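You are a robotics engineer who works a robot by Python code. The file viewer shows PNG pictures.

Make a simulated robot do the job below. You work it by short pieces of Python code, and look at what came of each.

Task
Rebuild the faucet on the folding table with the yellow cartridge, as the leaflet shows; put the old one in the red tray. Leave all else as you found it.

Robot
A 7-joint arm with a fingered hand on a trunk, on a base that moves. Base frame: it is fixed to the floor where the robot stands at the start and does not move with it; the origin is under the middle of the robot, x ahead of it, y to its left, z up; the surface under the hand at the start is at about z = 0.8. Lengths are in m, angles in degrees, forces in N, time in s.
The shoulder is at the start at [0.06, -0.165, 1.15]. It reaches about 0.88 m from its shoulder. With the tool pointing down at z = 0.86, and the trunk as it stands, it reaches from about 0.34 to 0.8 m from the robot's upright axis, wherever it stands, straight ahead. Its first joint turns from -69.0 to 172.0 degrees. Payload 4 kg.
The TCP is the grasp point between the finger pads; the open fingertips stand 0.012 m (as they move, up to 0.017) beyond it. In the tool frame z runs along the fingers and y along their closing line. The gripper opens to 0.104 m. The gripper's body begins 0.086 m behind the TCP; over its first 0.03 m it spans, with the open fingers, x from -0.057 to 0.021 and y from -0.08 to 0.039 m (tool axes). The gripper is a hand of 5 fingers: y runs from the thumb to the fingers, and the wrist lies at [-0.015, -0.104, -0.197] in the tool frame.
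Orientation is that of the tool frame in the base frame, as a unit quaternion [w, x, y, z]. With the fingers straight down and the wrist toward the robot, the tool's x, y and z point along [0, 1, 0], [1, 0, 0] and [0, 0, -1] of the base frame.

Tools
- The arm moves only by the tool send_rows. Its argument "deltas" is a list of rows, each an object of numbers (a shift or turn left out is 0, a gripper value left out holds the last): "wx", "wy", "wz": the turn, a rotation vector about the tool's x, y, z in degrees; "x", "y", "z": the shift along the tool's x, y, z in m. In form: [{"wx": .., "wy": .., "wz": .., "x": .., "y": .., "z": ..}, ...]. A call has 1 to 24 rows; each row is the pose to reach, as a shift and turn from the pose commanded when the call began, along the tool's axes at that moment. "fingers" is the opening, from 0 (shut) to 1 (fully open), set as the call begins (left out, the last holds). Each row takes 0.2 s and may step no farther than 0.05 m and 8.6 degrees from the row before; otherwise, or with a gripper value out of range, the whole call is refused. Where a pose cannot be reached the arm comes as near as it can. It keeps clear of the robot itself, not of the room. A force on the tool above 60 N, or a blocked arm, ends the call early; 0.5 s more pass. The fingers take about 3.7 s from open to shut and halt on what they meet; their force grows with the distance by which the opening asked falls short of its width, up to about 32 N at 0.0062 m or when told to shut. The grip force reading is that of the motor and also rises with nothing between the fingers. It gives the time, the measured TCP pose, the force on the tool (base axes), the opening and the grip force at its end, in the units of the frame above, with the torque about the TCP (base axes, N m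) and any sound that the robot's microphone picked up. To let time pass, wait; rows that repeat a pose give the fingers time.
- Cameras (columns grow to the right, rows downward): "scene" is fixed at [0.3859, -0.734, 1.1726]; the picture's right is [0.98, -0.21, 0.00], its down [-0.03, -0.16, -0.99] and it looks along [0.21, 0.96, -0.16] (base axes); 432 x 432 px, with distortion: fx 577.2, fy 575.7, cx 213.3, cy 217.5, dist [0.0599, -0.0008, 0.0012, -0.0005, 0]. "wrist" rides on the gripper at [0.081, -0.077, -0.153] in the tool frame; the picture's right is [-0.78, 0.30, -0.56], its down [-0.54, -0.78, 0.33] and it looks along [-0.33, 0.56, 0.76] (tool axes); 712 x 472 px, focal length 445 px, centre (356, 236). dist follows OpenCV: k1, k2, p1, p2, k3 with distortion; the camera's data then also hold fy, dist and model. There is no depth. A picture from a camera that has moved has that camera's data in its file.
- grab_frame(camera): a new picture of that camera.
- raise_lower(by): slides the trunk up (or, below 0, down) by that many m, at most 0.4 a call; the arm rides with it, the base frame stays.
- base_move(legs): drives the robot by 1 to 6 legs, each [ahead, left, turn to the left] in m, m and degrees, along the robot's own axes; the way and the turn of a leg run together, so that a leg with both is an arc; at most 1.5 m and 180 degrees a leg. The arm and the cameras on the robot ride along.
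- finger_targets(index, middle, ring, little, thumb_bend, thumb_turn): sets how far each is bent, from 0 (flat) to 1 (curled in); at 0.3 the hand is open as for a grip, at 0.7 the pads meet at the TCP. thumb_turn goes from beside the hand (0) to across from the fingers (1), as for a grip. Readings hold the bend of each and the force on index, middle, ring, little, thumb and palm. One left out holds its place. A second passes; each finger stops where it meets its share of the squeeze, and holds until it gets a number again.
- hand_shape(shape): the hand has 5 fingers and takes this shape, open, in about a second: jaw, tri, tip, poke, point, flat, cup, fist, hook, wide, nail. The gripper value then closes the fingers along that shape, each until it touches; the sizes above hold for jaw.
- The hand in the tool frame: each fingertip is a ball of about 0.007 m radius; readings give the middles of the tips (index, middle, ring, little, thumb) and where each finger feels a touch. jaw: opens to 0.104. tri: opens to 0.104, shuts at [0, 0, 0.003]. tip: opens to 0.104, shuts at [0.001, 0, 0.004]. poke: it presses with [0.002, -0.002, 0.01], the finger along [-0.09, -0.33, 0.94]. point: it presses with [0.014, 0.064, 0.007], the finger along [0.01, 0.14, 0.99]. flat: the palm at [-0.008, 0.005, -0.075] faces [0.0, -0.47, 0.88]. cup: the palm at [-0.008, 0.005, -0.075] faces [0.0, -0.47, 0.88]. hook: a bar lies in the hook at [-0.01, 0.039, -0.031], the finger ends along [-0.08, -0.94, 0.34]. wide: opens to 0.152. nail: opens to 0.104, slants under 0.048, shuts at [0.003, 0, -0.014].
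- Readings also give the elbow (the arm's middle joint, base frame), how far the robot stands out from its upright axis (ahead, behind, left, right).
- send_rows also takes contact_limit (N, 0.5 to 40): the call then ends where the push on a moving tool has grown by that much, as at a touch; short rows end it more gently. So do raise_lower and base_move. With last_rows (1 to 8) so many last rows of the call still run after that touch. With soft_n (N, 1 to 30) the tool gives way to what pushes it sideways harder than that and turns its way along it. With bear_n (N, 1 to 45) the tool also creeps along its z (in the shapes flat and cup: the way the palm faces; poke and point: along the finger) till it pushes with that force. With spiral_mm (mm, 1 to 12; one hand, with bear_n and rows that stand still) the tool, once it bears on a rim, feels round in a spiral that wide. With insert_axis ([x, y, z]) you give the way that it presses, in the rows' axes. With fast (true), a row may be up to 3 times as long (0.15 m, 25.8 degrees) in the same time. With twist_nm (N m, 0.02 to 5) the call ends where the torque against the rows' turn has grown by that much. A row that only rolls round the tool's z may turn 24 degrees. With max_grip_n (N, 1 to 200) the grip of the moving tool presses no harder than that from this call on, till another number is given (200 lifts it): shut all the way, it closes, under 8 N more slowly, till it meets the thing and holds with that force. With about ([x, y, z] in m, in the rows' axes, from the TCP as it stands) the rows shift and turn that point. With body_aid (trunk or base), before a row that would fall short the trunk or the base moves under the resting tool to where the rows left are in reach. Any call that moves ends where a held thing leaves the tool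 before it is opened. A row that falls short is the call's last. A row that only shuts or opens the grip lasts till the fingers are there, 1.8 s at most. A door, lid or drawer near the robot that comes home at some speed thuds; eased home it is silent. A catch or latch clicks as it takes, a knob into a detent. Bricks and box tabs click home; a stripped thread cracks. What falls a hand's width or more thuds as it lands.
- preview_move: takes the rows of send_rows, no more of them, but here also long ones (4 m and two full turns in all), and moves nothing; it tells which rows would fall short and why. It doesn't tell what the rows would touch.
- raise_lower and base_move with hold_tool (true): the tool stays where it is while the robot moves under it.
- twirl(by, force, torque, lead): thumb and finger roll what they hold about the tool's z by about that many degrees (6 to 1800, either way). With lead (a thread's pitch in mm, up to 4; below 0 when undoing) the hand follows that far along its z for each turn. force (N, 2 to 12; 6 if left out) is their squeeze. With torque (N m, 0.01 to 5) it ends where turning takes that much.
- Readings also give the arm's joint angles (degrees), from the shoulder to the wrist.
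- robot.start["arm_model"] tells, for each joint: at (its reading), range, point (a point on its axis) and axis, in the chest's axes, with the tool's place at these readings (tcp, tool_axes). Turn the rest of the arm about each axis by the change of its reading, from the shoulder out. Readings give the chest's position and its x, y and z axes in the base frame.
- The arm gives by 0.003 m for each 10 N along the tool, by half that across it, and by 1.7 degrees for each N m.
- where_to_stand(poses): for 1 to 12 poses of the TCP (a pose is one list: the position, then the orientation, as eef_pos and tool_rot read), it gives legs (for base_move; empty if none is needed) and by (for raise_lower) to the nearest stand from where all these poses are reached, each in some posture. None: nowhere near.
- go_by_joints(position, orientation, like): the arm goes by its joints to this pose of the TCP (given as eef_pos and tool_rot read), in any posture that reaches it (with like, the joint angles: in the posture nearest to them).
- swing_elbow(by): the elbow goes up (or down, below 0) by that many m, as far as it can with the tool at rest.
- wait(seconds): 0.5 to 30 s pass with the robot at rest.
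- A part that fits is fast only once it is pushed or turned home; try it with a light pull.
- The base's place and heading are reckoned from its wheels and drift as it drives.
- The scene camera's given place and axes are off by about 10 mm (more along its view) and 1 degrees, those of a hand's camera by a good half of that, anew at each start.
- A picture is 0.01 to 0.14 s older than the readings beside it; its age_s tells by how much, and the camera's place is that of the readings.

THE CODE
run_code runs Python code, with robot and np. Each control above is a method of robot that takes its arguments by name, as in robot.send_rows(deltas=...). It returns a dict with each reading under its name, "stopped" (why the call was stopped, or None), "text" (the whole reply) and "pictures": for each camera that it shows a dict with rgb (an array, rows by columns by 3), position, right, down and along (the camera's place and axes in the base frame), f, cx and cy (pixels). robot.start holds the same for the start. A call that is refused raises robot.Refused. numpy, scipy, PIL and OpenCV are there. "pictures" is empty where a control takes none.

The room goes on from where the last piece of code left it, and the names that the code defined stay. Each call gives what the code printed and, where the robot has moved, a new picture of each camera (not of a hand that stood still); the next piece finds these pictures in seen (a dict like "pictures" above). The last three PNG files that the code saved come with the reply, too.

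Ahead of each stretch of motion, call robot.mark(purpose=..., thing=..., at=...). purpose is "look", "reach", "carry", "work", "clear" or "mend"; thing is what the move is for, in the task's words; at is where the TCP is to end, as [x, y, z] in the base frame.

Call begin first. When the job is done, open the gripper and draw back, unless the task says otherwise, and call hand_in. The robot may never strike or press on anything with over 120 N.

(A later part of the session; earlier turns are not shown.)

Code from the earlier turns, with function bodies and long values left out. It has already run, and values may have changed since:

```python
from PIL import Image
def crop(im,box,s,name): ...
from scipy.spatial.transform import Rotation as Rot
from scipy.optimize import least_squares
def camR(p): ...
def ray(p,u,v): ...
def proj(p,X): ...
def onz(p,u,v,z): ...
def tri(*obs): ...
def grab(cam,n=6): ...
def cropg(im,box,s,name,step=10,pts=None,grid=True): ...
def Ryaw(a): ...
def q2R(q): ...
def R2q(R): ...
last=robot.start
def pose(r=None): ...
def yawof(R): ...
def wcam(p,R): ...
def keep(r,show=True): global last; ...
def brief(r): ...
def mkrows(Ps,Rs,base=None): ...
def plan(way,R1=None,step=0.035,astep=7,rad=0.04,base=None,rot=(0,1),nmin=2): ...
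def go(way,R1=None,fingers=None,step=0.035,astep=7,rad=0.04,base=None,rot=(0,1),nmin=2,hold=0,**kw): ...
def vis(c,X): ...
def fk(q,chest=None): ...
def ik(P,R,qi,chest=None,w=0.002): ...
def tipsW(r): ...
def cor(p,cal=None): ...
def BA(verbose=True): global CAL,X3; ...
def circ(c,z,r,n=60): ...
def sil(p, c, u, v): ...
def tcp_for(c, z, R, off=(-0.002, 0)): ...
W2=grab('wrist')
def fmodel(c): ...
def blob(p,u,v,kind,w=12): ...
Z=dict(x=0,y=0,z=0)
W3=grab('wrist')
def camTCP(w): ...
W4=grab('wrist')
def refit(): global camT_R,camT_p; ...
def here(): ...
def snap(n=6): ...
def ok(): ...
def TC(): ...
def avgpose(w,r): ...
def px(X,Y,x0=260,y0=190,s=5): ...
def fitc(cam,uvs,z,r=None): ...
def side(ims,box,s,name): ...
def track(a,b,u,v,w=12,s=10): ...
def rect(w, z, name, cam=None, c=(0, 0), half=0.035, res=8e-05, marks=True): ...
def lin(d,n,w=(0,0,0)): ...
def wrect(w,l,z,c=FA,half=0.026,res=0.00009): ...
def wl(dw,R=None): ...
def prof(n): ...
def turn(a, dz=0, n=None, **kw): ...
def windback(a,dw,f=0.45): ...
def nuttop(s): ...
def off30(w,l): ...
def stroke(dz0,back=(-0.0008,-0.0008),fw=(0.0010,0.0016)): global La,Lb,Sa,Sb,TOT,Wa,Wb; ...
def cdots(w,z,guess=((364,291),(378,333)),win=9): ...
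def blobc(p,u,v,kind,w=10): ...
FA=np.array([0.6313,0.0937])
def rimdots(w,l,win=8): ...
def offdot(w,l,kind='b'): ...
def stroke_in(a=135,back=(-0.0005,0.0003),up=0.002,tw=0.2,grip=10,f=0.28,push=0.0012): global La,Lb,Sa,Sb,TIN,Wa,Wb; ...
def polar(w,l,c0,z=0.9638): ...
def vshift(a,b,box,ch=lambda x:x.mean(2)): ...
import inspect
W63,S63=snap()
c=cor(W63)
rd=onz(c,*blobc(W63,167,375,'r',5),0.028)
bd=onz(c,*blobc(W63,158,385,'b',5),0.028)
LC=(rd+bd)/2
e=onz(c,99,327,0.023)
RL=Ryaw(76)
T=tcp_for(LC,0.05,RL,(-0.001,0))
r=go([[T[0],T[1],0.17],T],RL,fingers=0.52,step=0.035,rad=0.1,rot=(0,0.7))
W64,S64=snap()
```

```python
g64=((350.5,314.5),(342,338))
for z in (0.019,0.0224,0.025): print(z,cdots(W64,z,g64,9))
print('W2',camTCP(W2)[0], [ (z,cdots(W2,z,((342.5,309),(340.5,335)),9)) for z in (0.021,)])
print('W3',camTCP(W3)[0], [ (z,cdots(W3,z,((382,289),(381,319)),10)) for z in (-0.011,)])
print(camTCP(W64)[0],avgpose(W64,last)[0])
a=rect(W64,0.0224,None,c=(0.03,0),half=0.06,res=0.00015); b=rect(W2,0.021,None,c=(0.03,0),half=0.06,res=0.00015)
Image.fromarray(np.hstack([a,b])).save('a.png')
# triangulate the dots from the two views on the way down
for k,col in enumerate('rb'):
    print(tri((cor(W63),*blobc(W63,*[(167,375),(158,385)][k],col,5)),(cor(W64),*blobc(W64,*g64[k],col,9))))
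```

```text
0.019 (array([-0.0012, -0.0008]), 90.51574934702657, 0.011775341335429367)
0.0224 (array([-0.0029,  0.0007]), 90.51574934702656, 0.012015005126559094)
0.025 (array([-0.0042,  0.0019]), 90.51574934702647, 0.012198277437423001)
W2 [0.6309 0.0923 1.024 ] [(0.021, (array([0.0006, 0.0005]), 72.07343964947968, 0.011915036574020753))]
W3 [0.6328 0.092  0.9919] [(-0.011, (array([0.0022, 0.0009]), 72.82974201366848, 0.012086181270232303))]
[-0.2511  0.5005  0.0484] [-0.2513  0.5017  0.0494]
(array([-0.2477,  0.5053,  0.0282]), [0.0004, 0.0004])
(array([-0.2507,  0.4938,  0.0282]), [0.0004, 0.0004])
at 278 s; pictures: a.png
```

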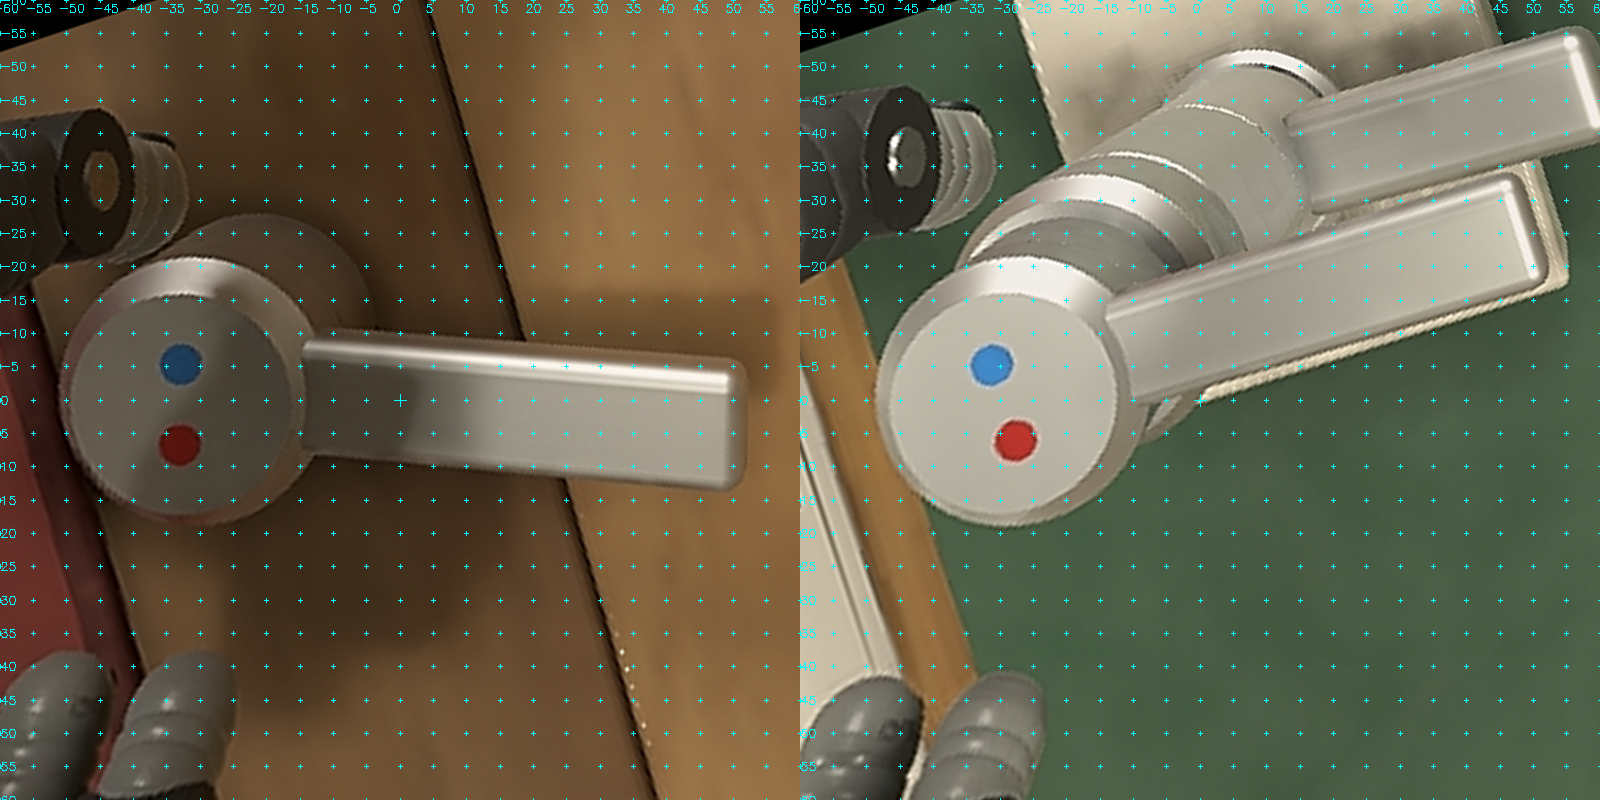

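```python
from scipy.ndimage import map_coordinates, gaussian_filter1d
def topcirc(w,z,c0,r0=0.017,dr=0.0012,angs=None,show=False):
    g=w['rgb'].astype(float); cam=TC(); P=[];Wt=[]
    rs=np.linspace(r0-dr,r0+dr,49)
    for a in np.radians(np.arange(0,360,4) if angs is None else angs):
        X=np.c_[c0[0]+rs*np.cos(a),c0[1]+rs*np.sin(a),np.full(len(rs),z)]; uv=proj(cam,X)
        v=np.stack([map_coordinates(g[...,k],[uv[:,1],uv[:,0]],order=1) for k in range(3)],1)
        d=np.linalg.norm(gaussian_filter1d(v,3,axis=0,order=1),axis=1); i=d.argmax()
        if 3<i<len(rs)-4: P.append(X[i,:2]); Wt.append(d[i])
    P=np.array(P);Wt=np.minimum(np.array(Wt)/np.median(Wt),1)
    s=least_squares(lambda x:Wt*(np.linalg.norm(P-x[:2],axis=1)-x[2])*1000,[c0[0],c0[1],r0],loss='cauchy',f_scale=0.08,x_scale=1e-3)
    return s.x.round(5),round(float(np.median(np.abs(s.fun))),3),len(P)
print(topcirc(W2,0.021,(0.0006,0.0005)))
print(topcirc(W3,-0.011,(0.0022,0.0009)))
print(topcirc(W4,-0.011,(0.0027,0.0005)))
print(topcirc(W64,0.0224,(-0.0029,0.0007)))
```

```text
(array([0.0005, 0.0006, 0.0167]), 0.202, 89)
(array([0.002 , 0.0008, 0.0169]), 0.213, 88)
(array([0.0025, 0.0004, 0.017 ]), 0.272, 90)
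(array([-0.0029,  0.0007,  0.0166]), 0.056, 90)
at 278 s; pictures: none, as the robot has not moved
```

```python
u=prof(6); ul=np.clip(u/0.6,0,1)
r=keep(robot.send_rows(deltas=[dict(x=float(-0.0018*a),y=float(0.0005*a),z=float(0.0335*b)) for a,b in zip(ul,u)],contact_limit=5))
W65,S65=snap()
gp=proj(TC(),[[-0.001,0.006,-0.0115],[-0.001,-0.006,-0.0115]])
for z in (-0.013,-0.0115,-0.010): print(z,cdots(W65,z,gp,12))
print(topcirc(W65,-0.0115,cdots(W65,-0.0115,gp,12)[0])[0]*1000)
print(camTCP(W65)[0])
```

```text
t 279.9 pos [-0.2464  0.5017  0.0143] yaw 76.2 tilt 0.3 F [-0.6, -0.6, 0.2] M [-0.01, -0.01, 0.03] gap 0.0532 grip 0.1 ff [0.1, 0.0, 0.0, 0.1, 0.0, 0.1] stop: None
    joints allow a turn about the tool's z of : [20.0, -80.0]
-0.013 (array([ 0.0017, -0.0006]), 90.90877921082097, 0.011978662076481196)
-0.0115 (array([0.0008, 0.0003]), 90.90877921082092, 0.012111707712336234)
-0.01 (array([-0.0001,  0.0011]), 90.90877921082104, 0.012244753348191275)
[ 0.82  0.27 16.72]
[-0.2469  0.5002  0.0139]
at 280 s; pictures: scene, wrist
```

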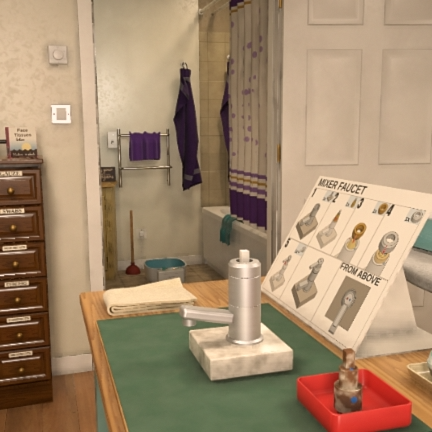

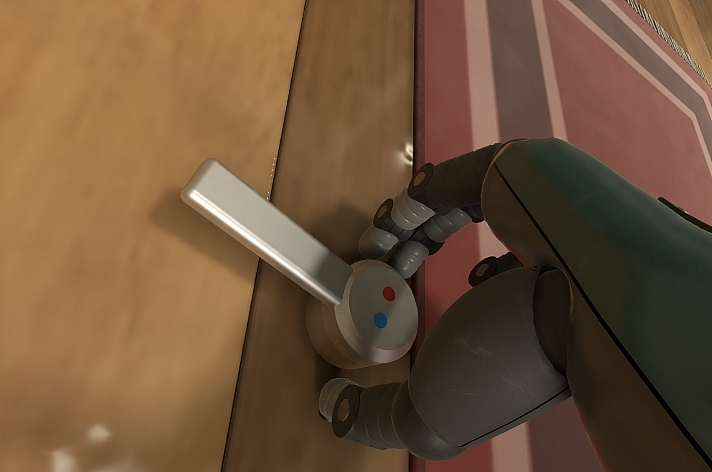

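```python
d=dict(x=0.0022,y=-0.0003)
r=keep(robot.send_rows(deltas=[d]*8,fingers=0.27,max_grip_n=7))
print(r['fingertips'],r.get('touch'))
W66,S66=snap()
gp=proj(TC(),[[-0.001,0.006,-0.0125],[-0.001,-0.006,-0.0125]])
for z in (-0.013,-0.0115): print(z,cdots(W66,z,gp,12))
print(topcirc(W66,-0.0125,cdots(W66,-0.0125,gp,12)[0])[0]*1000)
print(camTCP(W66)[0])
```

```text
t 281.7 pos [-0.2504  0.5024  0.0161] yaw 76.2 tilt 0.3 F [-0.2, -0.1, 0.3] M [0.04, 0.02, -0.01] gap 0.0354 grip 5.0 ff [2.6, 1.6, 0.0, 0.0, 3.8, 0.1] stop: None
    mean force : [0.17, 0.04, 0.42]
    touch : [[0.0083, 0.0198, 0.0037], [-0.0074, 0.02, 0.0037], None, None, [0.0006, -0.0199, 0.0026]]
    joints allow a turn about the tool's z of : [20.0, -80.0]
[[0.0088, 0.0253, 0.0041], [-0.0087, 0.0254, 0.0042], [-0.0248, -0.0061, -0.0648], [-0.0354, -0.007, -0.0688], [-0.0002, -0.0256, 0.0035]] [[0.0083, 0.0198, 0.0037], [-0.0074, 0.02, 0.0037], None, None, [0.0006, -0.0199, 0.0026]]
-0.013 (array([0.0001, 0.0004]), 90.54371119824009, 0.011948991643533366)
-0.0115 (array([-0.0008,  0.0012]), 90.54371119824013, 0.012081707733267773)
[-0.2   0.6  16.51]
[-0.2498  0.5026  0.0151]
at 282 s; pictures: scene, wrist
```

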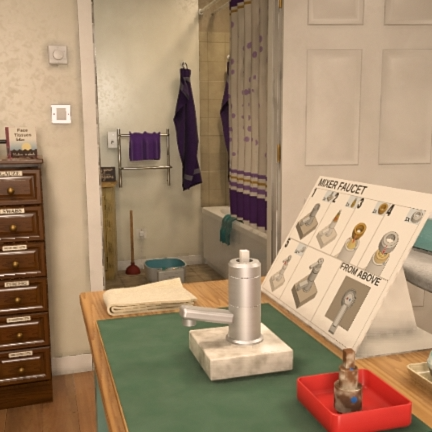

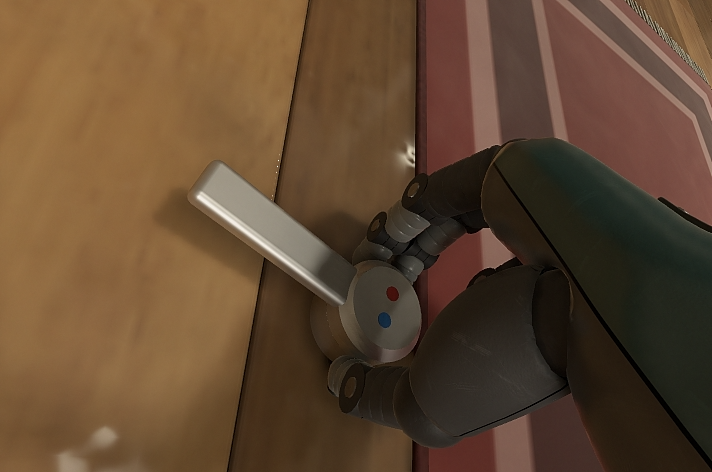

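```python
robot.mark(purpose='carry',thing='faucet lever',at=[float(FA[0]),float(FA[1]),0.991])
r=keep(robot.send_rows(deltas=[Z]+[dict(z=float(-0.04*a)) for a in prof(6)]))
print(r['fingertips'])
W67,S67=snap()
for z in (-0.0125,): print(z,cdots(W66,z,gp,12),cdots(W67,z,gp,12))
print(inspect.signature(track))
side([W66,W67],(170,140,450,400),3,'a.png')
```

```text
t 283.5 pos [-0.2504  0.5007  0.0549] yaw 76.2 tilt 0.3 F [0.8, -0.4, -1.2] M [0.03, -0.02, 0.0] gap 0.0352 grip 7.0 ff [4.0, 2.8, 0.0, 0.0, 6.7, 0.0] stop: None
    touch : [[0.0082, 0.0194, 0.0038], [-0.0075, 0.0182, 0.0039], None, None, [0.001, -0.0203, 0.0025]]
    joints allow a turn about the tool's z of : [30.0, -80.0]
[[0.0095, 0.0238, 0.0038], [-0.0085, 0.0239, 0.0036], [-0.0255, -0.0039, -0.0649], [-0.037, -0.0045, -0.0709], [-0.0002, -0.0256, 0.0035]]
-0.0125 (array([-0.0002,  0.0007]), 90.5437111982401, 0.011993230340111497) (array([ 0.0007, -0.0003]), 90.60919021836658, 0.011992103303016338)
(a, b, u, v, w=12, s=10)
at 283 s; pictures: scene, wrist, a.png
```

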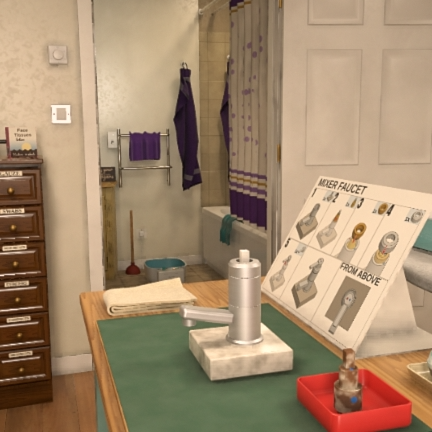

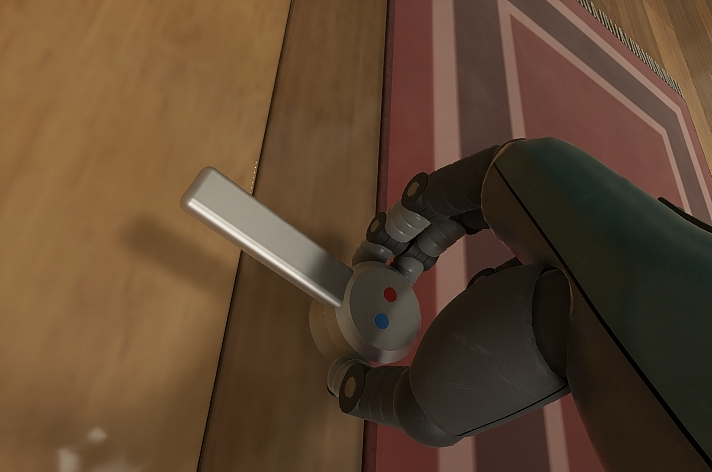

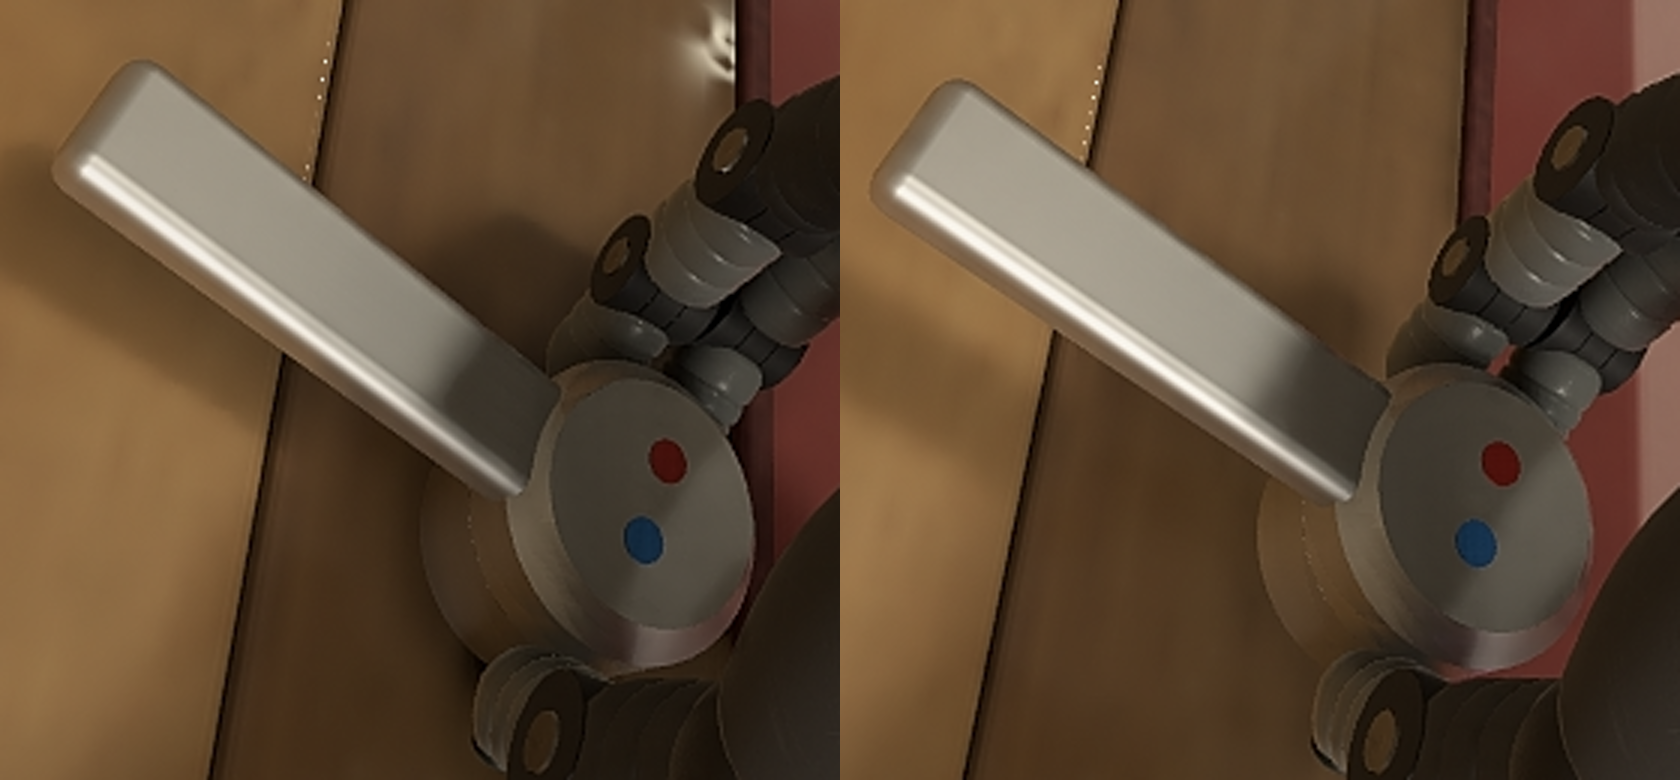

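```python
r=keep(robot.wait(seconds=1.5))
W68=grab('wrist')
print(cdots(W68,-0.0125,gp,12))
for uv in ((208,170),(184,203),(390,294),(381,321),(315,340)):
    print(uv,np.round(np.array(track(W67,W68,*uv)[:2],float)-uv,2) if not isinstance(track(W67,W68,*uv)[0],np.ndarray) else track(W67,W68,*uv))
```

```text
t 285.0 pos [-0.2506  0.5008  0.055 ] yaw 76.2 tilt 0.3 F [-0.4, -0.4, -1.2] M [-0.02, -0.04, -0.05] gap 0.0352 grip 6.9 ff [4.1, 2.9, 0.0, 0.0, 6.7, 0.0] stop: None
    mean force : [-0.09, -0.05, -1.2]
    touch : [[0.0083, 0.019, 0.004], [-0.0067, 0.0192, 0.0038], None, None, [0.0014, -0.0196, 0.0033]]
(array([ 0.0007, -0.0003]), 90.43689612627527, 0.011966987856850866)
(208, 170) [-207.96 -170.05]
(184, 203) [-183.92 -203.06]
(390, 294) [-389.97 -293.99]
(381, 321) [-380.96 -320.98]
(315, 340) [-315.01 -339.98]
at 285 s; pictures: scene, wrist
```

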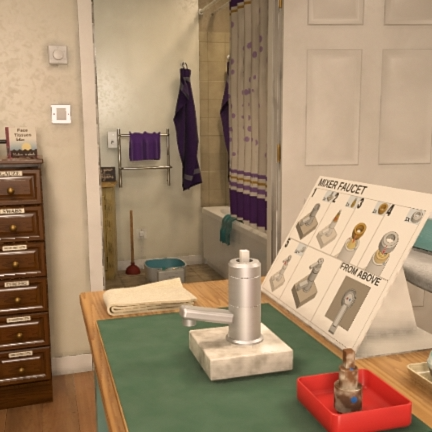

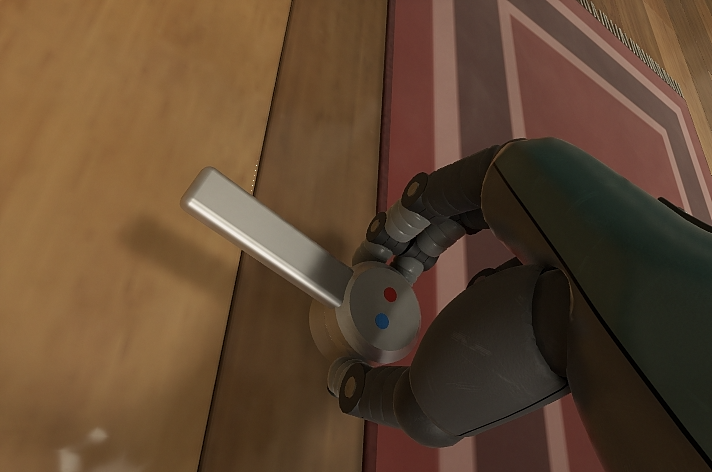

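```python
p,R=pose()
Ps,Rs=plan([[-0.235,0.50,0.405]],Ryaw(133),step=0.025,astep=5,rot=(0.05,1))
pv=robot.preview_move(deltas=mkrows(Ps,Rs))['text']; print(len(Ps),pv)
assert pv.startswith('every row')
r=keep(robot.send_rows(deltas=mkrows(Ps,Rs))); ok()
print(r['elbow'],r['joint angles'],r['stands out'],r['trunk travel left (down, up)'])
W69=grab('wrist')
print(cdots(W69,-0.0125,gp,12))
for uv in ((208,172),(187,203),(390,294),(381,321)): print(uv,np.round(track(W68,W69,*uv,w=8),2))
```

```text
18 every row is in reach
fingertips at the last pose, as now bent (base frame): [[-0.256, 0.512, 0.401], [-0.243, 0.524, 0.401], [-0.212, 0.514, 0.47], [-0.203, 0.522, 0.476], [-0.216, 0.481, 0.402]]
t 288.9 pos [-0.2326  0.4995  0.4054] yaw 132.6 tilt 0.3 F [-0.5, -0.3, -1.8] M [0.02, -0.04, -0.02] gap 0.0349 grip 7.7 ff [3.7, 3.0, 0.0, 0.1, 6.5, 0.0] stop: None
    touch : [[0.0081, 0.0188, 0.0036], [-0.0064, 0.0193, 0.0042], None, None, [0.0015, -0.0199, 0.003]]
    joints allow a turn about the tool's z of : [120.0, -130.0]
[0.1559, 0.4241, 0.5078] [84.8, 11.7, -71.7, 96.6, 59.3, -82.3, 46.9] [0.59, 0.24, 0.24, 0.28] [-0.023, 0.887]
(array([ 0.001 , -0.0001]), 91.28664977842293, 0.012037181426886001)
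(208, 172) [-5.28 -5.7   0.9 ]
(187, 203) [-3.06 -5.26  0.92]
(390, 294) [-0.22 -0.29  0.88]
(381, 321) [-10.   -10.     0.51]
at 289 s; pictures: scene, wrist
```

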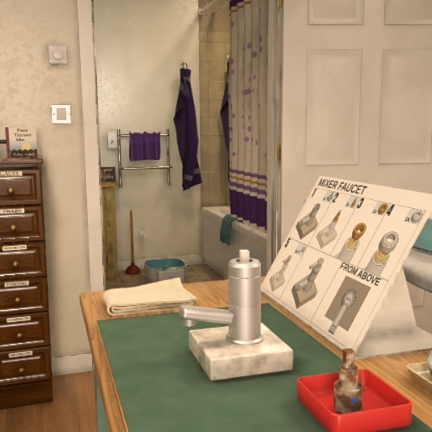

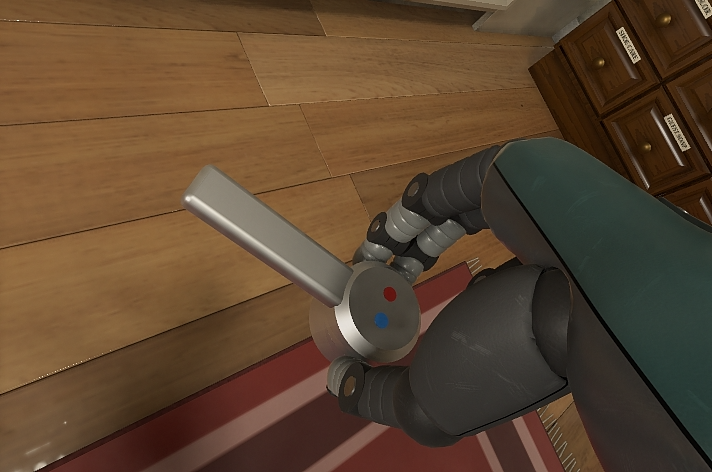

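```python
r=keep(robot.raise_lower(by=0.4)); ok()
r=keep(robot.raise_lower(by=0.24)); ok()
assert r['eef_pos'][2]>1.035 and r['grasp_force']>4 and r['finger_gap']>0.03
r=keep(robot.base_move(legs=[[0,0,-100]]))
print(r['text'])
W70,S70=snap()
print(cdots(W70,-0.0125,gp,12))
```

```text
t 294.1 pos [-0.2337  0.5018  0.8043] yaw 132.6 tilt 0.4 F [0.1, -0.1, -1.7] M [0.03, 0.02, -0.01] gap 0.035 grip 6.7 ff [4.0, 3.1, 0.0, 0.0, 6.7, 0.1] stop: None
    touch : [[0.0083, 0.0191, 0.0047], [-0.0063, 0.0189, 0.0038], None, None, [0.0008, -0.021, 0.002]]
t 297.4 pos [-0.2317  0.502   1.0452] yaw 132.6 tilt 0.3 F [-0.2, 0.6, -0.6] M [-0.01, -0.03, -0.02] gap 0.035 grip 7.2 ff [4.0, 2.7, 0.0, 0.1, 6.4, 0.0] stop: None
    touch : [[0.0088, 0.0195, 0.0042], [-0.0071, 0.0195, 0.0043], None, None, [0.0007, -0.0199, 0.003]]
t 301.9 pos [0.537  0.1295 1.0458] yaw 31.4 tilt 0.4 F [-0.4, 0.1, 0.2] M [-0.02, 0.01, 0.02] gap 0.0348 grip 7.0 ff [3.7, 3.1, 0.1, 0.0, 6.5, 0.0] stop: None
    touch : [[0.0086, 0.0191, 0.0042], [-0.0064, 0.0185, 0.0046], None, None, [0.0007, -0.0198, 0.0036]]
clock: 301.9
eef_pos: [0.537, 0.1295, 1.0458]
tool_rot: [-0.003, 0.489, 0.872, 0.002]
force: [-0.4, 0.1, 0.2]
moment: [-0.02, 0.01, 0.02]
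finger_gap: 0.0348
grasp_force: 7.0
shape: tri
bend: [0.57, 0.57, 1.0, 1.0, 0.56, 1.0]
finger forces: [3.7, 3.1, 0.1, 0.0, 6.5, 0.0]
fingertips: [[0.0095, 0.0238, 0.0038], [-0.0085, 0.0239, 0.0036], [-0.0255, -0.0039, -0.0649], [-0.037, -0.0045, -0.0709], [0.0003, -0.0263, 0.0029]]
touch: [[0.0086, 0.0191, 0.0042], [-0.0064, 0.0185, 0.0046], -, -, [0.0007, -0.0198, 0.0036]]
joint angles: [85.3, 12.0, -72.4, 96.8, 59.8, -81.8, 47.4]
elbow: [0.3849, -0.2352, 1.145]
trunk travel left (down, up): [-0.662, 0.248]
robot x, y, heading: [0.002, 0.001, -2.3]
stands out: [0.591, 0.24, 0.24, 0.282]
chest position: [0.003, -0.0007, 1.1728]
chest axes: [[0.9988, -0.0479, -0.0031], [0.0479, 0.9988, 0.0012], [0.003, -0.0013, 1.0]]
(array([ 0.0009, -0.0001]), 90.96037678331365, 0.012051573830746325)
at 302 s; pictures: scene, wrist
```

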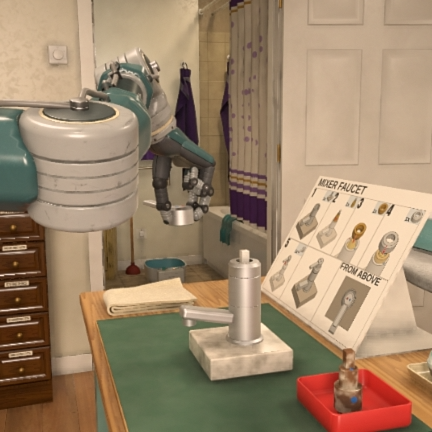

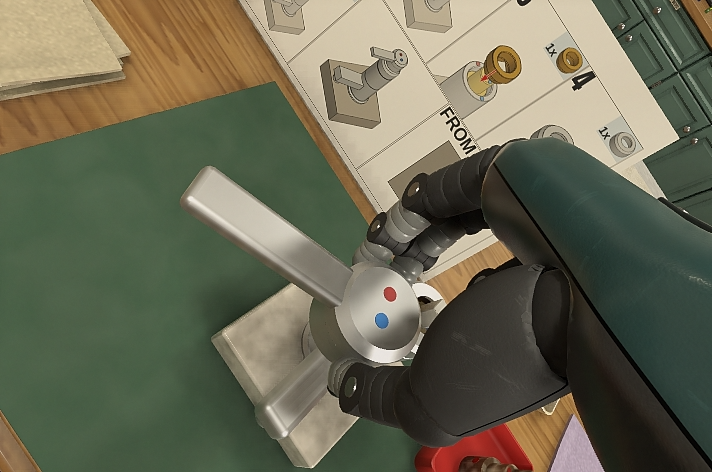

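```python
c=cor(W70)
pts={k:proj(c,v) for k,v in X3.items() if k in ('mnlt','mflt','matfr','lf1','lf2','lf3','lf4','tfl')}
print(pts)
cropg(W70['rgb'],(180,0,520,250),4,'a.png',step=20,pts=list(pts.values()))
cropg(W70['rgb'],(180,250,520,472),4,'b.png',step=20,pts=list(pts.values())+list(proj(c,[[FA[0]+0.0135*np.cos(a),FA[1]+0.0135*np.sin(a),0.973] for a in np.linspace(0,6.28,24)])))
cropg(S70['rgb'],(130,180,220,240),12,'c.png')
```

```text
{'mnlt': array([314.7342, 464.1928]), 'mflt': array([224.543 , 328.0824]), 'matfr': array([275.5365,  78.7828]), 'lf1': array([449.5251, 138.0768]), 'lf2': array([488.75  , 199.3103]), 'lf3': array([426.6139, 238.7179]), 'lf4': array([644.2181, 147.0818]), 'tfl': array([432.5968, 457.7385])}
at 302 s; pictures: a.png, b.png, c.png
```

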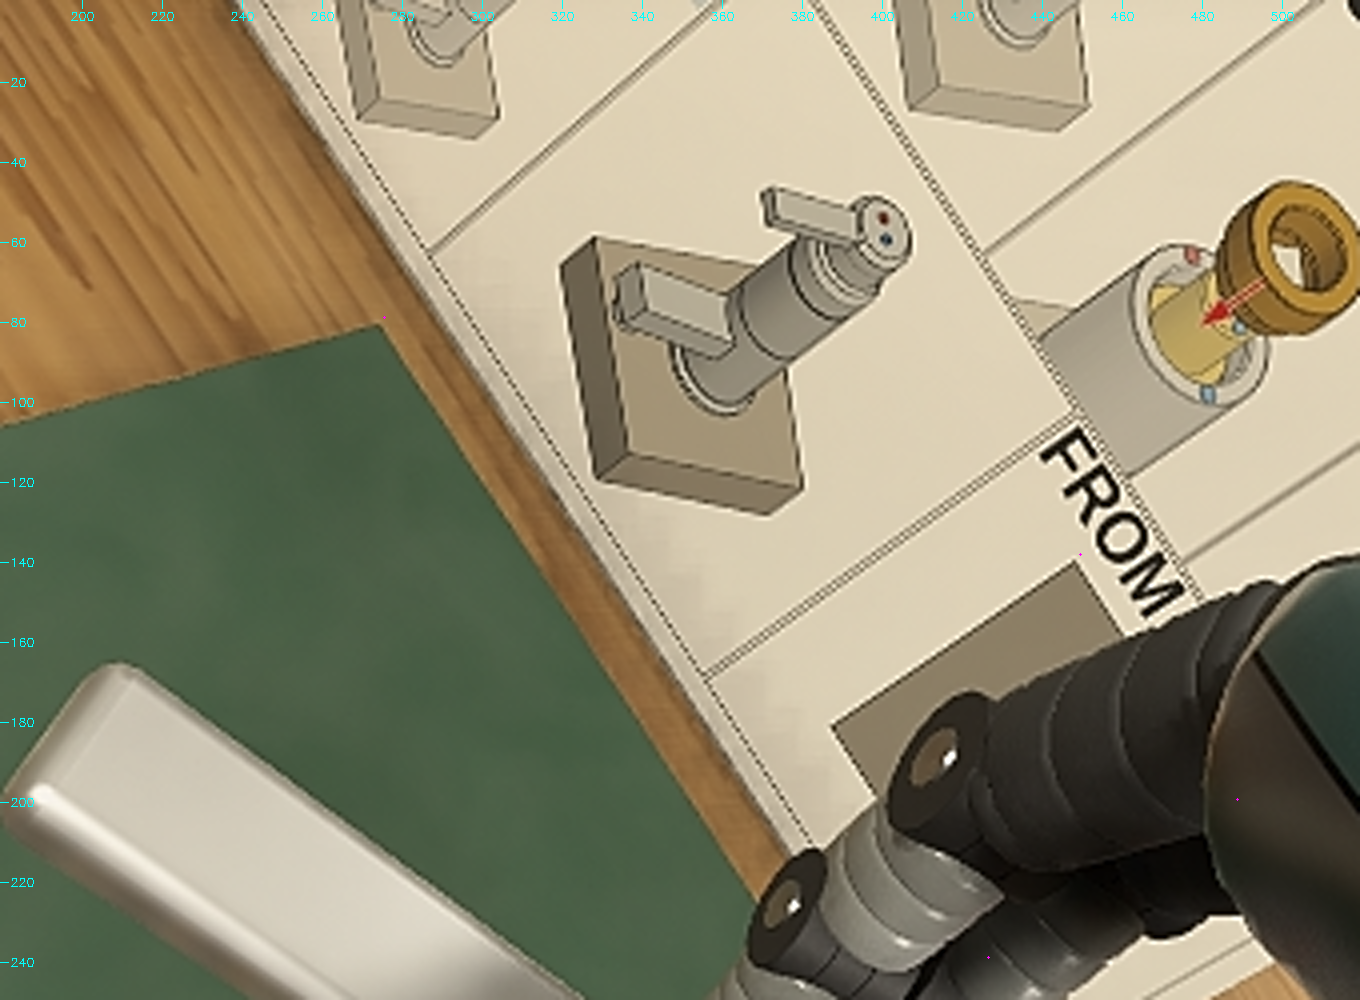

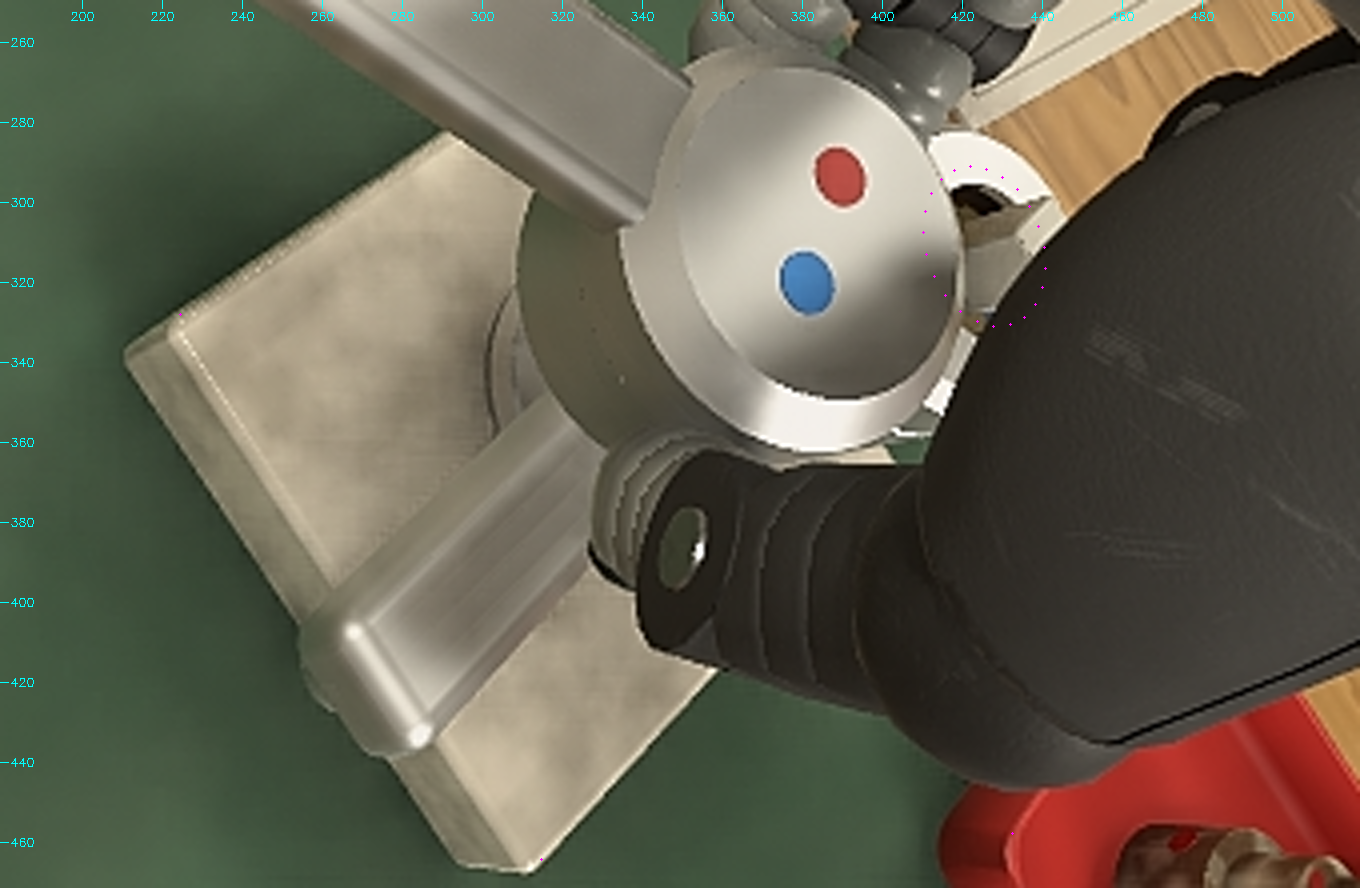

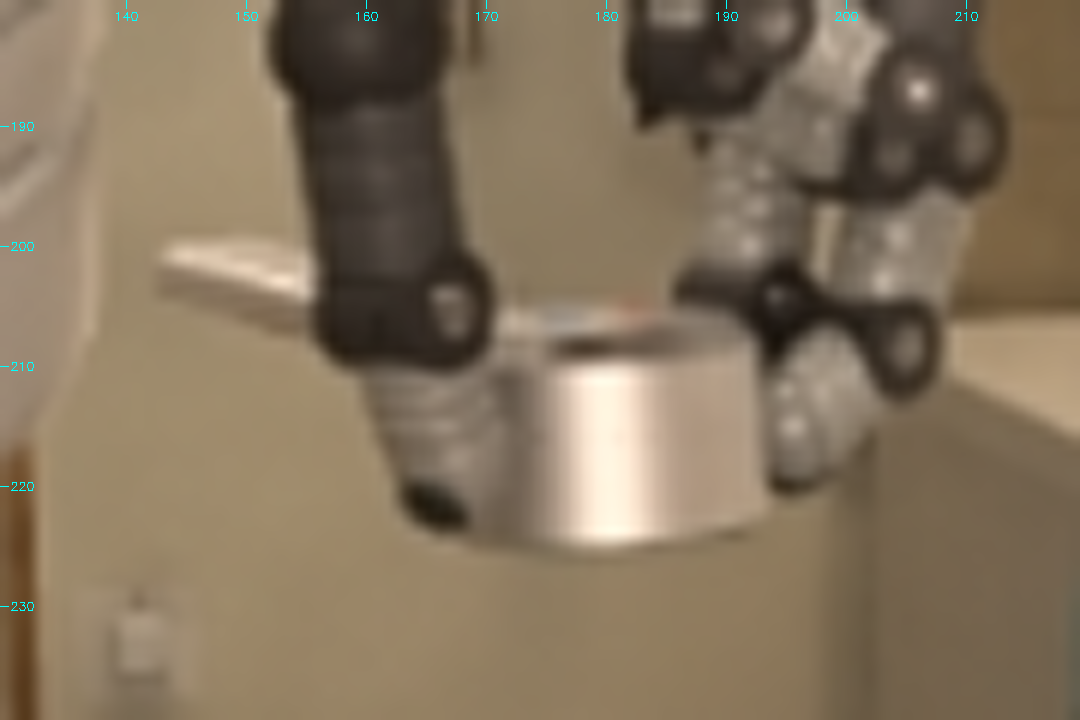

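```python
obs={'matfr':(274.5,80.3),'lf1':(448.3,139.8),'mflt':(222.5,331.0),'mnlt':(311.3,467.0)}
def mv(x,X): 
    return Rot.from_euler('z',x[2]).apply(X-[FA[0],FA[1],0])+[FA[0]+x[0],FA[1]+x[1],0]
s=least_squares(lambda x:np.concatenate([proj(c,mv(x,X3[k]))-obs[k] for k in obs]),np.zeros(3),x_scale=1e-3); print(s.x*[1000,1000,57.3],s.fun.round(1))
DR=s.x.copy()
# lever model: origin between the dots, x along the handle, y to the red dot, z down
def lpose(x): return Rot.from_rotvec(np.radians(x[3:6])).as_matrix(),np.array(x[:3])/1000
def contour(x,m):
    R,t=lpose(x); cam=TC(); o=R.T@(cam['position']-t); out=[]
    def ring(r,z,a0,a1,n,tag):
        for a in np.radians(np.linspace(a0,a1,n)):
            out.append((np.array([r*np.cos(a),r*np.sin(a),z]),np.array([-np.sin(a),np.cos(a),0]),tag))
    m=np.array(m)/1000
    ring(m[0],0,0,350,36,0); ring(m[1],m[2],-150,-35,16,1); ring(m[3],m[4],-62,-8,14,2)
    L,hw,z0,z1,rr=m[5:10]
    def cyl(A,B,n,sg,tag):
        d=(B-A)/np.linalg.norm(B-A)
        for u in np.linspace(0,1,n):
            P=A+(B-A)*u; nn=np.cross(d,P-o); nn/=np.linalg.norm(nn)
            if nn@sg<0: nn=-nn
            out.append((P+rr*nn,d,tag))
    cyl(np.array([0.028,hw-rr,z0+rr]),np.array([L-rr-0.002,hw-rr,z0+rr]),14,np.array([0,1,0]),3)
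    cyl(np.array([0.034,-hw+rr,z1-rr]),np.array([L-rr-0.002,-hw+rr,z1-rr]),14,np.array([0,-1,0]),4)
    cyl(np.array([L-rr,-hw+rr+0.001,z0+rr]),np.array([L-rr,hw-rr-0.001,z0+rr]),8,np.array([1,0,0]),5)
    P=np.array([a[0] for a in out])@R.T+t; D=np.array([a[1] for a in out])@R.T
    uv=proj(cam,P); tv=proj(cam,P+D*1e-4)-uv; tv/=np.linalg.norm(tv,axis=1)[:,None]
    dots=proj(cam,np.array([[0,0.006,-0.0002],[0,-0.006,-0.0002]])@R.T+t)
    return uv,np.c_[-tv[:,1],tv[:,0]],np.array([a[2] for a in out]),dots
M0=[16.6,19.6,3.5,21,28,84,9,3,10,2.5]
init={'W64':[-2.9,0.7,22.4,0,0,0.5],'W65':[1.5,-0.4,-12.7,0,0,0.9],'W66':[-0.2,0.6,-12.5,0,0,0.5],'W70':[0.9,-0.1,-12.5,0,-3,1],'W3':[2.2,0.9,-11,0,0,-17.4],'W2':[0.6,0.5,21,0,0,-17.6]}
ims=[]
for k in ('W66','W70'):
    uv,n,tg,dd=contour(init[k],M0); cropg(globals()[k]['rgb'],(170,150,430,380),4,k+'.png',step=20,pts=list(uv)+list(dd))
```

```text
[-3.0108 -0.6609 -0.1624] [-0.  -0.4  0.6 -0.1 -0.8 -0.5  0.8  0.6]
at 302 s; pictures: W66.png, W70.png
```

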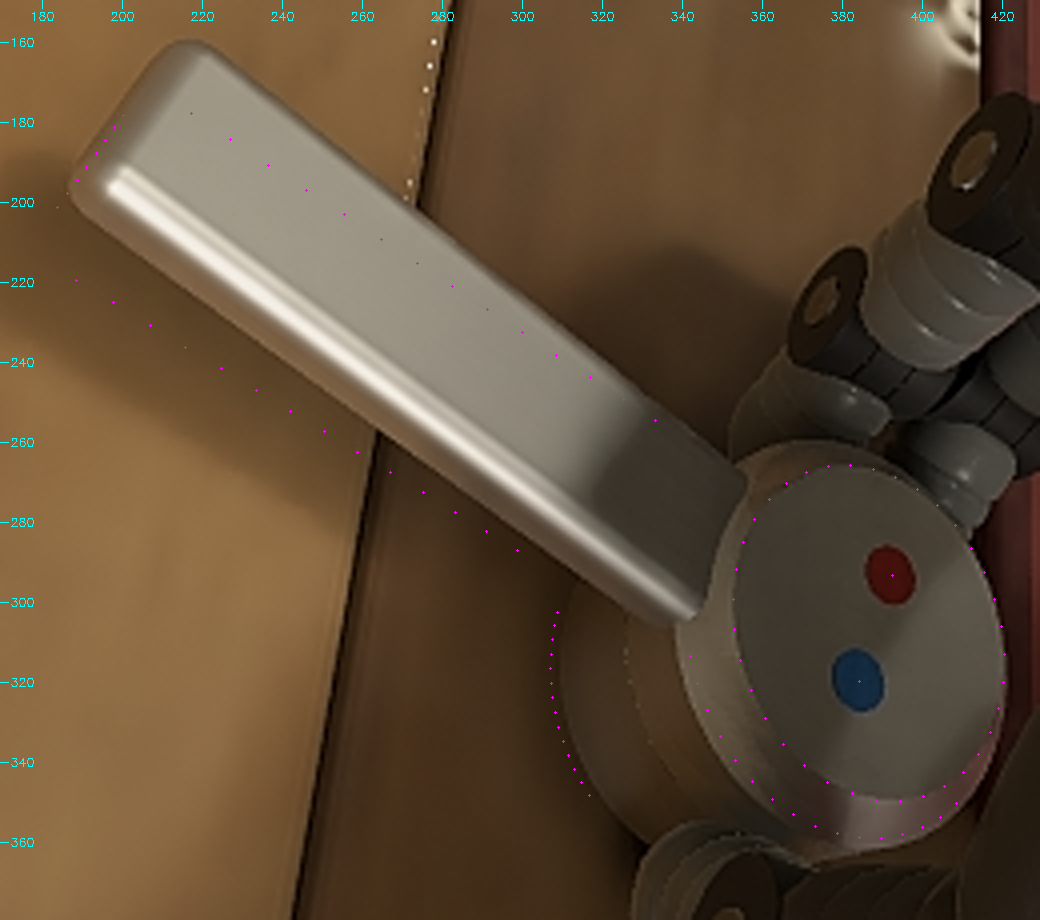

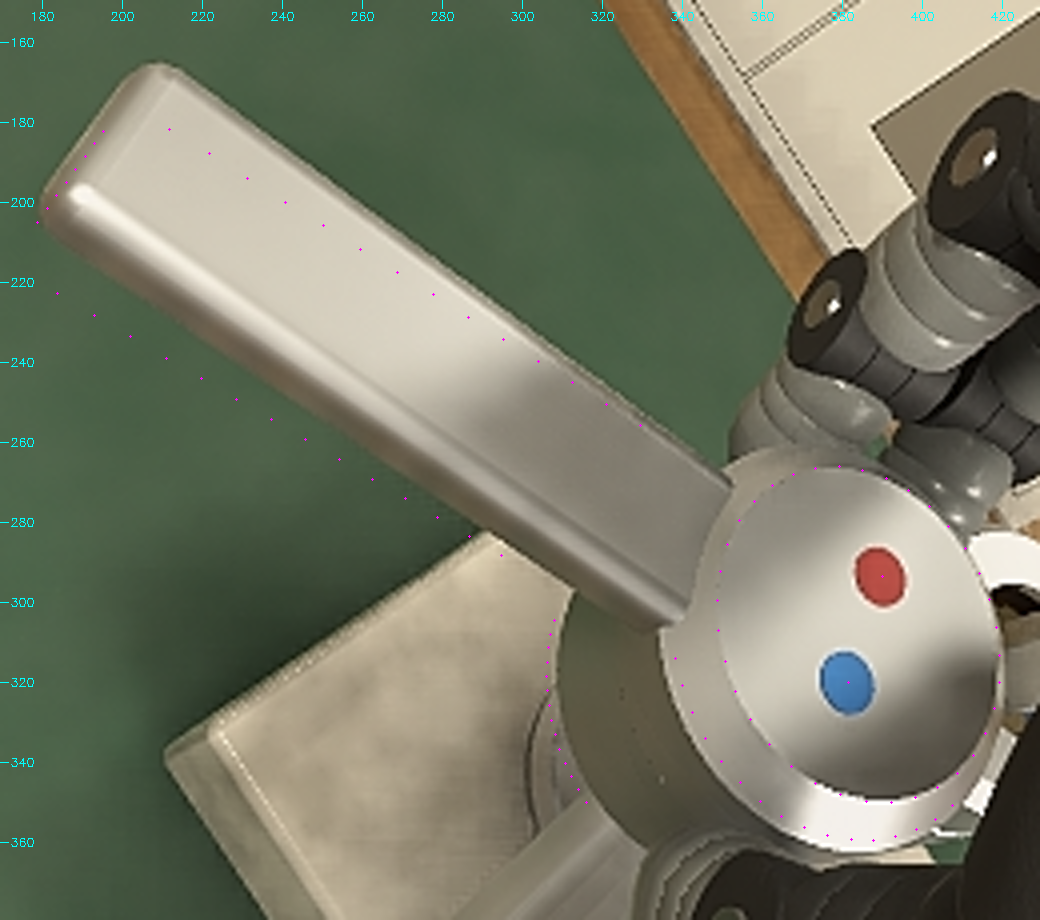

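```python
def contour(x,m):
    R,t=lpose(x); cam=TC(); o=R.T@(cam['position']-t); out=[]
    def ring(r,z,a0,a1,n,tag):
        for a in np.radians(np.linspace(a0,a1,n)):
            out.append((np.array([r*np.cos(a),r*np.sin(a),z]),np.array([-np.sin(a),np.cos(a),0]),tag))
    sl=np.tan(np.radians(m[10])); m=np.array(m)/1000
    ring(m[0],0,0,350,36,0); ring(m[1],m[2],-130,-38,16,1); ring(m[3],m[4],-62,-14,14,2)
    L,hw,z0,z1,rr=m[5:10]
    def cyl(A,B,n,sg,tag):
        A=A-[0,0,sl*(A[0]-0.018)]; B=B-[0,0,sl*(B[0]-0.018)]
        d=(B-A)/np.linalg.norm(B-A)
        for u in np.linspace(0,1,n):
            P=A+(B-A)*u; nn=np.cross(d,P-o); nn/=np.linalg.norm(nn)
            if nn@sg<0: nn=-nn
            out.append((P+rr*nn,d,tag))
    cyl(np.array([0.028,hw-rr,z0+rr]),np.array([L-rr-0.002,hw-rr,z0+rr]),14,np.array([0,1,0]),3)
    cyl(np.array([0.034,-hw+rr,z1-rr]),np.array([L-rr-0.002,-hw+rr,z1-rr]),14,np.array([0,-1,0]),4)
    cyl(np.array([L-rr,-hw+rr+0.001,z0+rr]),np.array([L-rr,hw-rr-0.002,z0+rr]),8,np.array([1,0,0]),5)
    P=np.array([a[0] for a in out])@R.T+t; D=np.array([a[1] for a in out])@R.T
    uv=proj(cam,P); tv=proj(cam,P+D*1e-4)-uv; tv/=np.linalg.norm(tv,axis=1)[:,None]
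    dots=proj(cam,np.array([[0,0.006,-0.0002],[0,-0.006,-0.0002]])@R.T+t)
    return uv,np.c_[-tv[:,1],tv[:,0]],np.array([a[2] for a in out]),dots
def edges(w,uv,n,rng):
    g=w['rgb'].astype(float); ss=np.arange(-rng-1,rng+1.01,0.1); E=[];Wt=[]
    for p_,n_ in zip(uv,n):
        v=0
        for o in (-1.5,-0.75,0,0.75,1.5):
            q=p_+ss[:,None]*n_+o*np.array([n_[1],-n_[0]])
            v=v+np.stack([map_coordinates(g[...,k],[q[:,1],q[:,0]],order=1) for k in range(3)],1)
        d=np.linalg.norm(gaussian_filter1d(v/5,4,axis=0,order=1),axis=1)[10:-10]; i=d.argmax()
        E.append(p_+ss[i+10]*n_); Wt.append(min(d[i]*10/15,1) if 1<i<len(d)-2 else 0)
    return np.array(E),np.array(Wt)
def lres(x,m,E,Wt,DD):
    uv,n,tg,dd=contour(x,m); return np.r_[Wt*np.sum((uv-E)*n,1),2*(dd-DD).ravel()]
def lobs(w,x,m,rng):
    uv,n,tg,dd=contour(x,m); E,Wt=edges(w,uv,n,rng)
    return E,Wt,np.array([blobc(w,*dd[0],'r',12),blobc(w,*dd[1],'b',12)])
M0=np.array([16.6,20,4.2,20.5,27.5,84,9,3,9.5,2.5,9.0]); ML=M0.copy()
keys=['W64','W65','W66','W70','W3','W2']; XL={k:np.array(init[k],float) for k in keys}; XL['W3'][4]=XL['W2'][4]=-3
for rng in (4,2.5,1.5):
    O={k:lobs(globals()[k],XL[k],ML,rng) for k in keys}
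    def f(v):
        m=v[:11]; out=[(m-M0)*0.3]
        for i,k in enumerate(keys):
            x=v[11+6*i:17+6*i]; out.append(lres(x,m,*O[k]))
            if k in('W64','W65'):
                up=camTCP(globals()[k])[1].T@[0,0,-1]; out.append(np.repeat((lpose(x)[0][:,2]-up)[:2]*57.3*1.0,30))
        return np.concatenate(out)
    s=least_squares(f,np.concatenate([ML]+[XL[k] for k in keys]),loss='soft_l1',f_scale=0.3,max_nfev=12)
    ML=s.x[:11]; XL={k:s.x[11+6*i:17+6*i] for i,k in enumerate(keys)}
print(ML.round(2),np.median(np.abs(s.fun)))
for k in keys: print(k,XL[k].round(2), 'tool tilt',(camTCP(globals()[k])[1].T@[0,0,-1]*57.3)[:2].round(2))
for k in ('W65','W70','W3'):
    uv,n,tg,dd=contour(XL[k],ML); cropg(globals()[k]['rgb'],(140,150,430,380),4,k+'.png',step=20,pts=list(uv)+list(dd))
```

```text
[16.47 20.52  3.99 20.05 27.31 84.27  8.98  2.49  8.75  1.96  6.78] 0.06905637216071493
W64 [-2.09 -0.06 20.77  0.19  0.14  1.17] tool tilt [ 0.16 -0.17]
W65 [  1.95  -0.84 -13.38   0.15   0.14   1.21] tool tilt [ 0.19 -0.14]
W66 [  0.1    0.35 -12.95   0.64  -0.49   1.41] tool tilt [ 0.08 -0.21]
W70 [  1.    -0.25 -12.62  -0.57  -2.51   0.89] tool tilt [-0.38 -0.01]
W3 [  2.79   0.29 -11.89  -0.77  -4.75 -16.92] tool tilt [0.08 0.06]
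W2 [  0.36   0.7   21.61  -0.48  -4.63 -16.55] tool tilt [0.14 0.07]
at 302 s; pictures: W65.png, W70.png, W3.png
```

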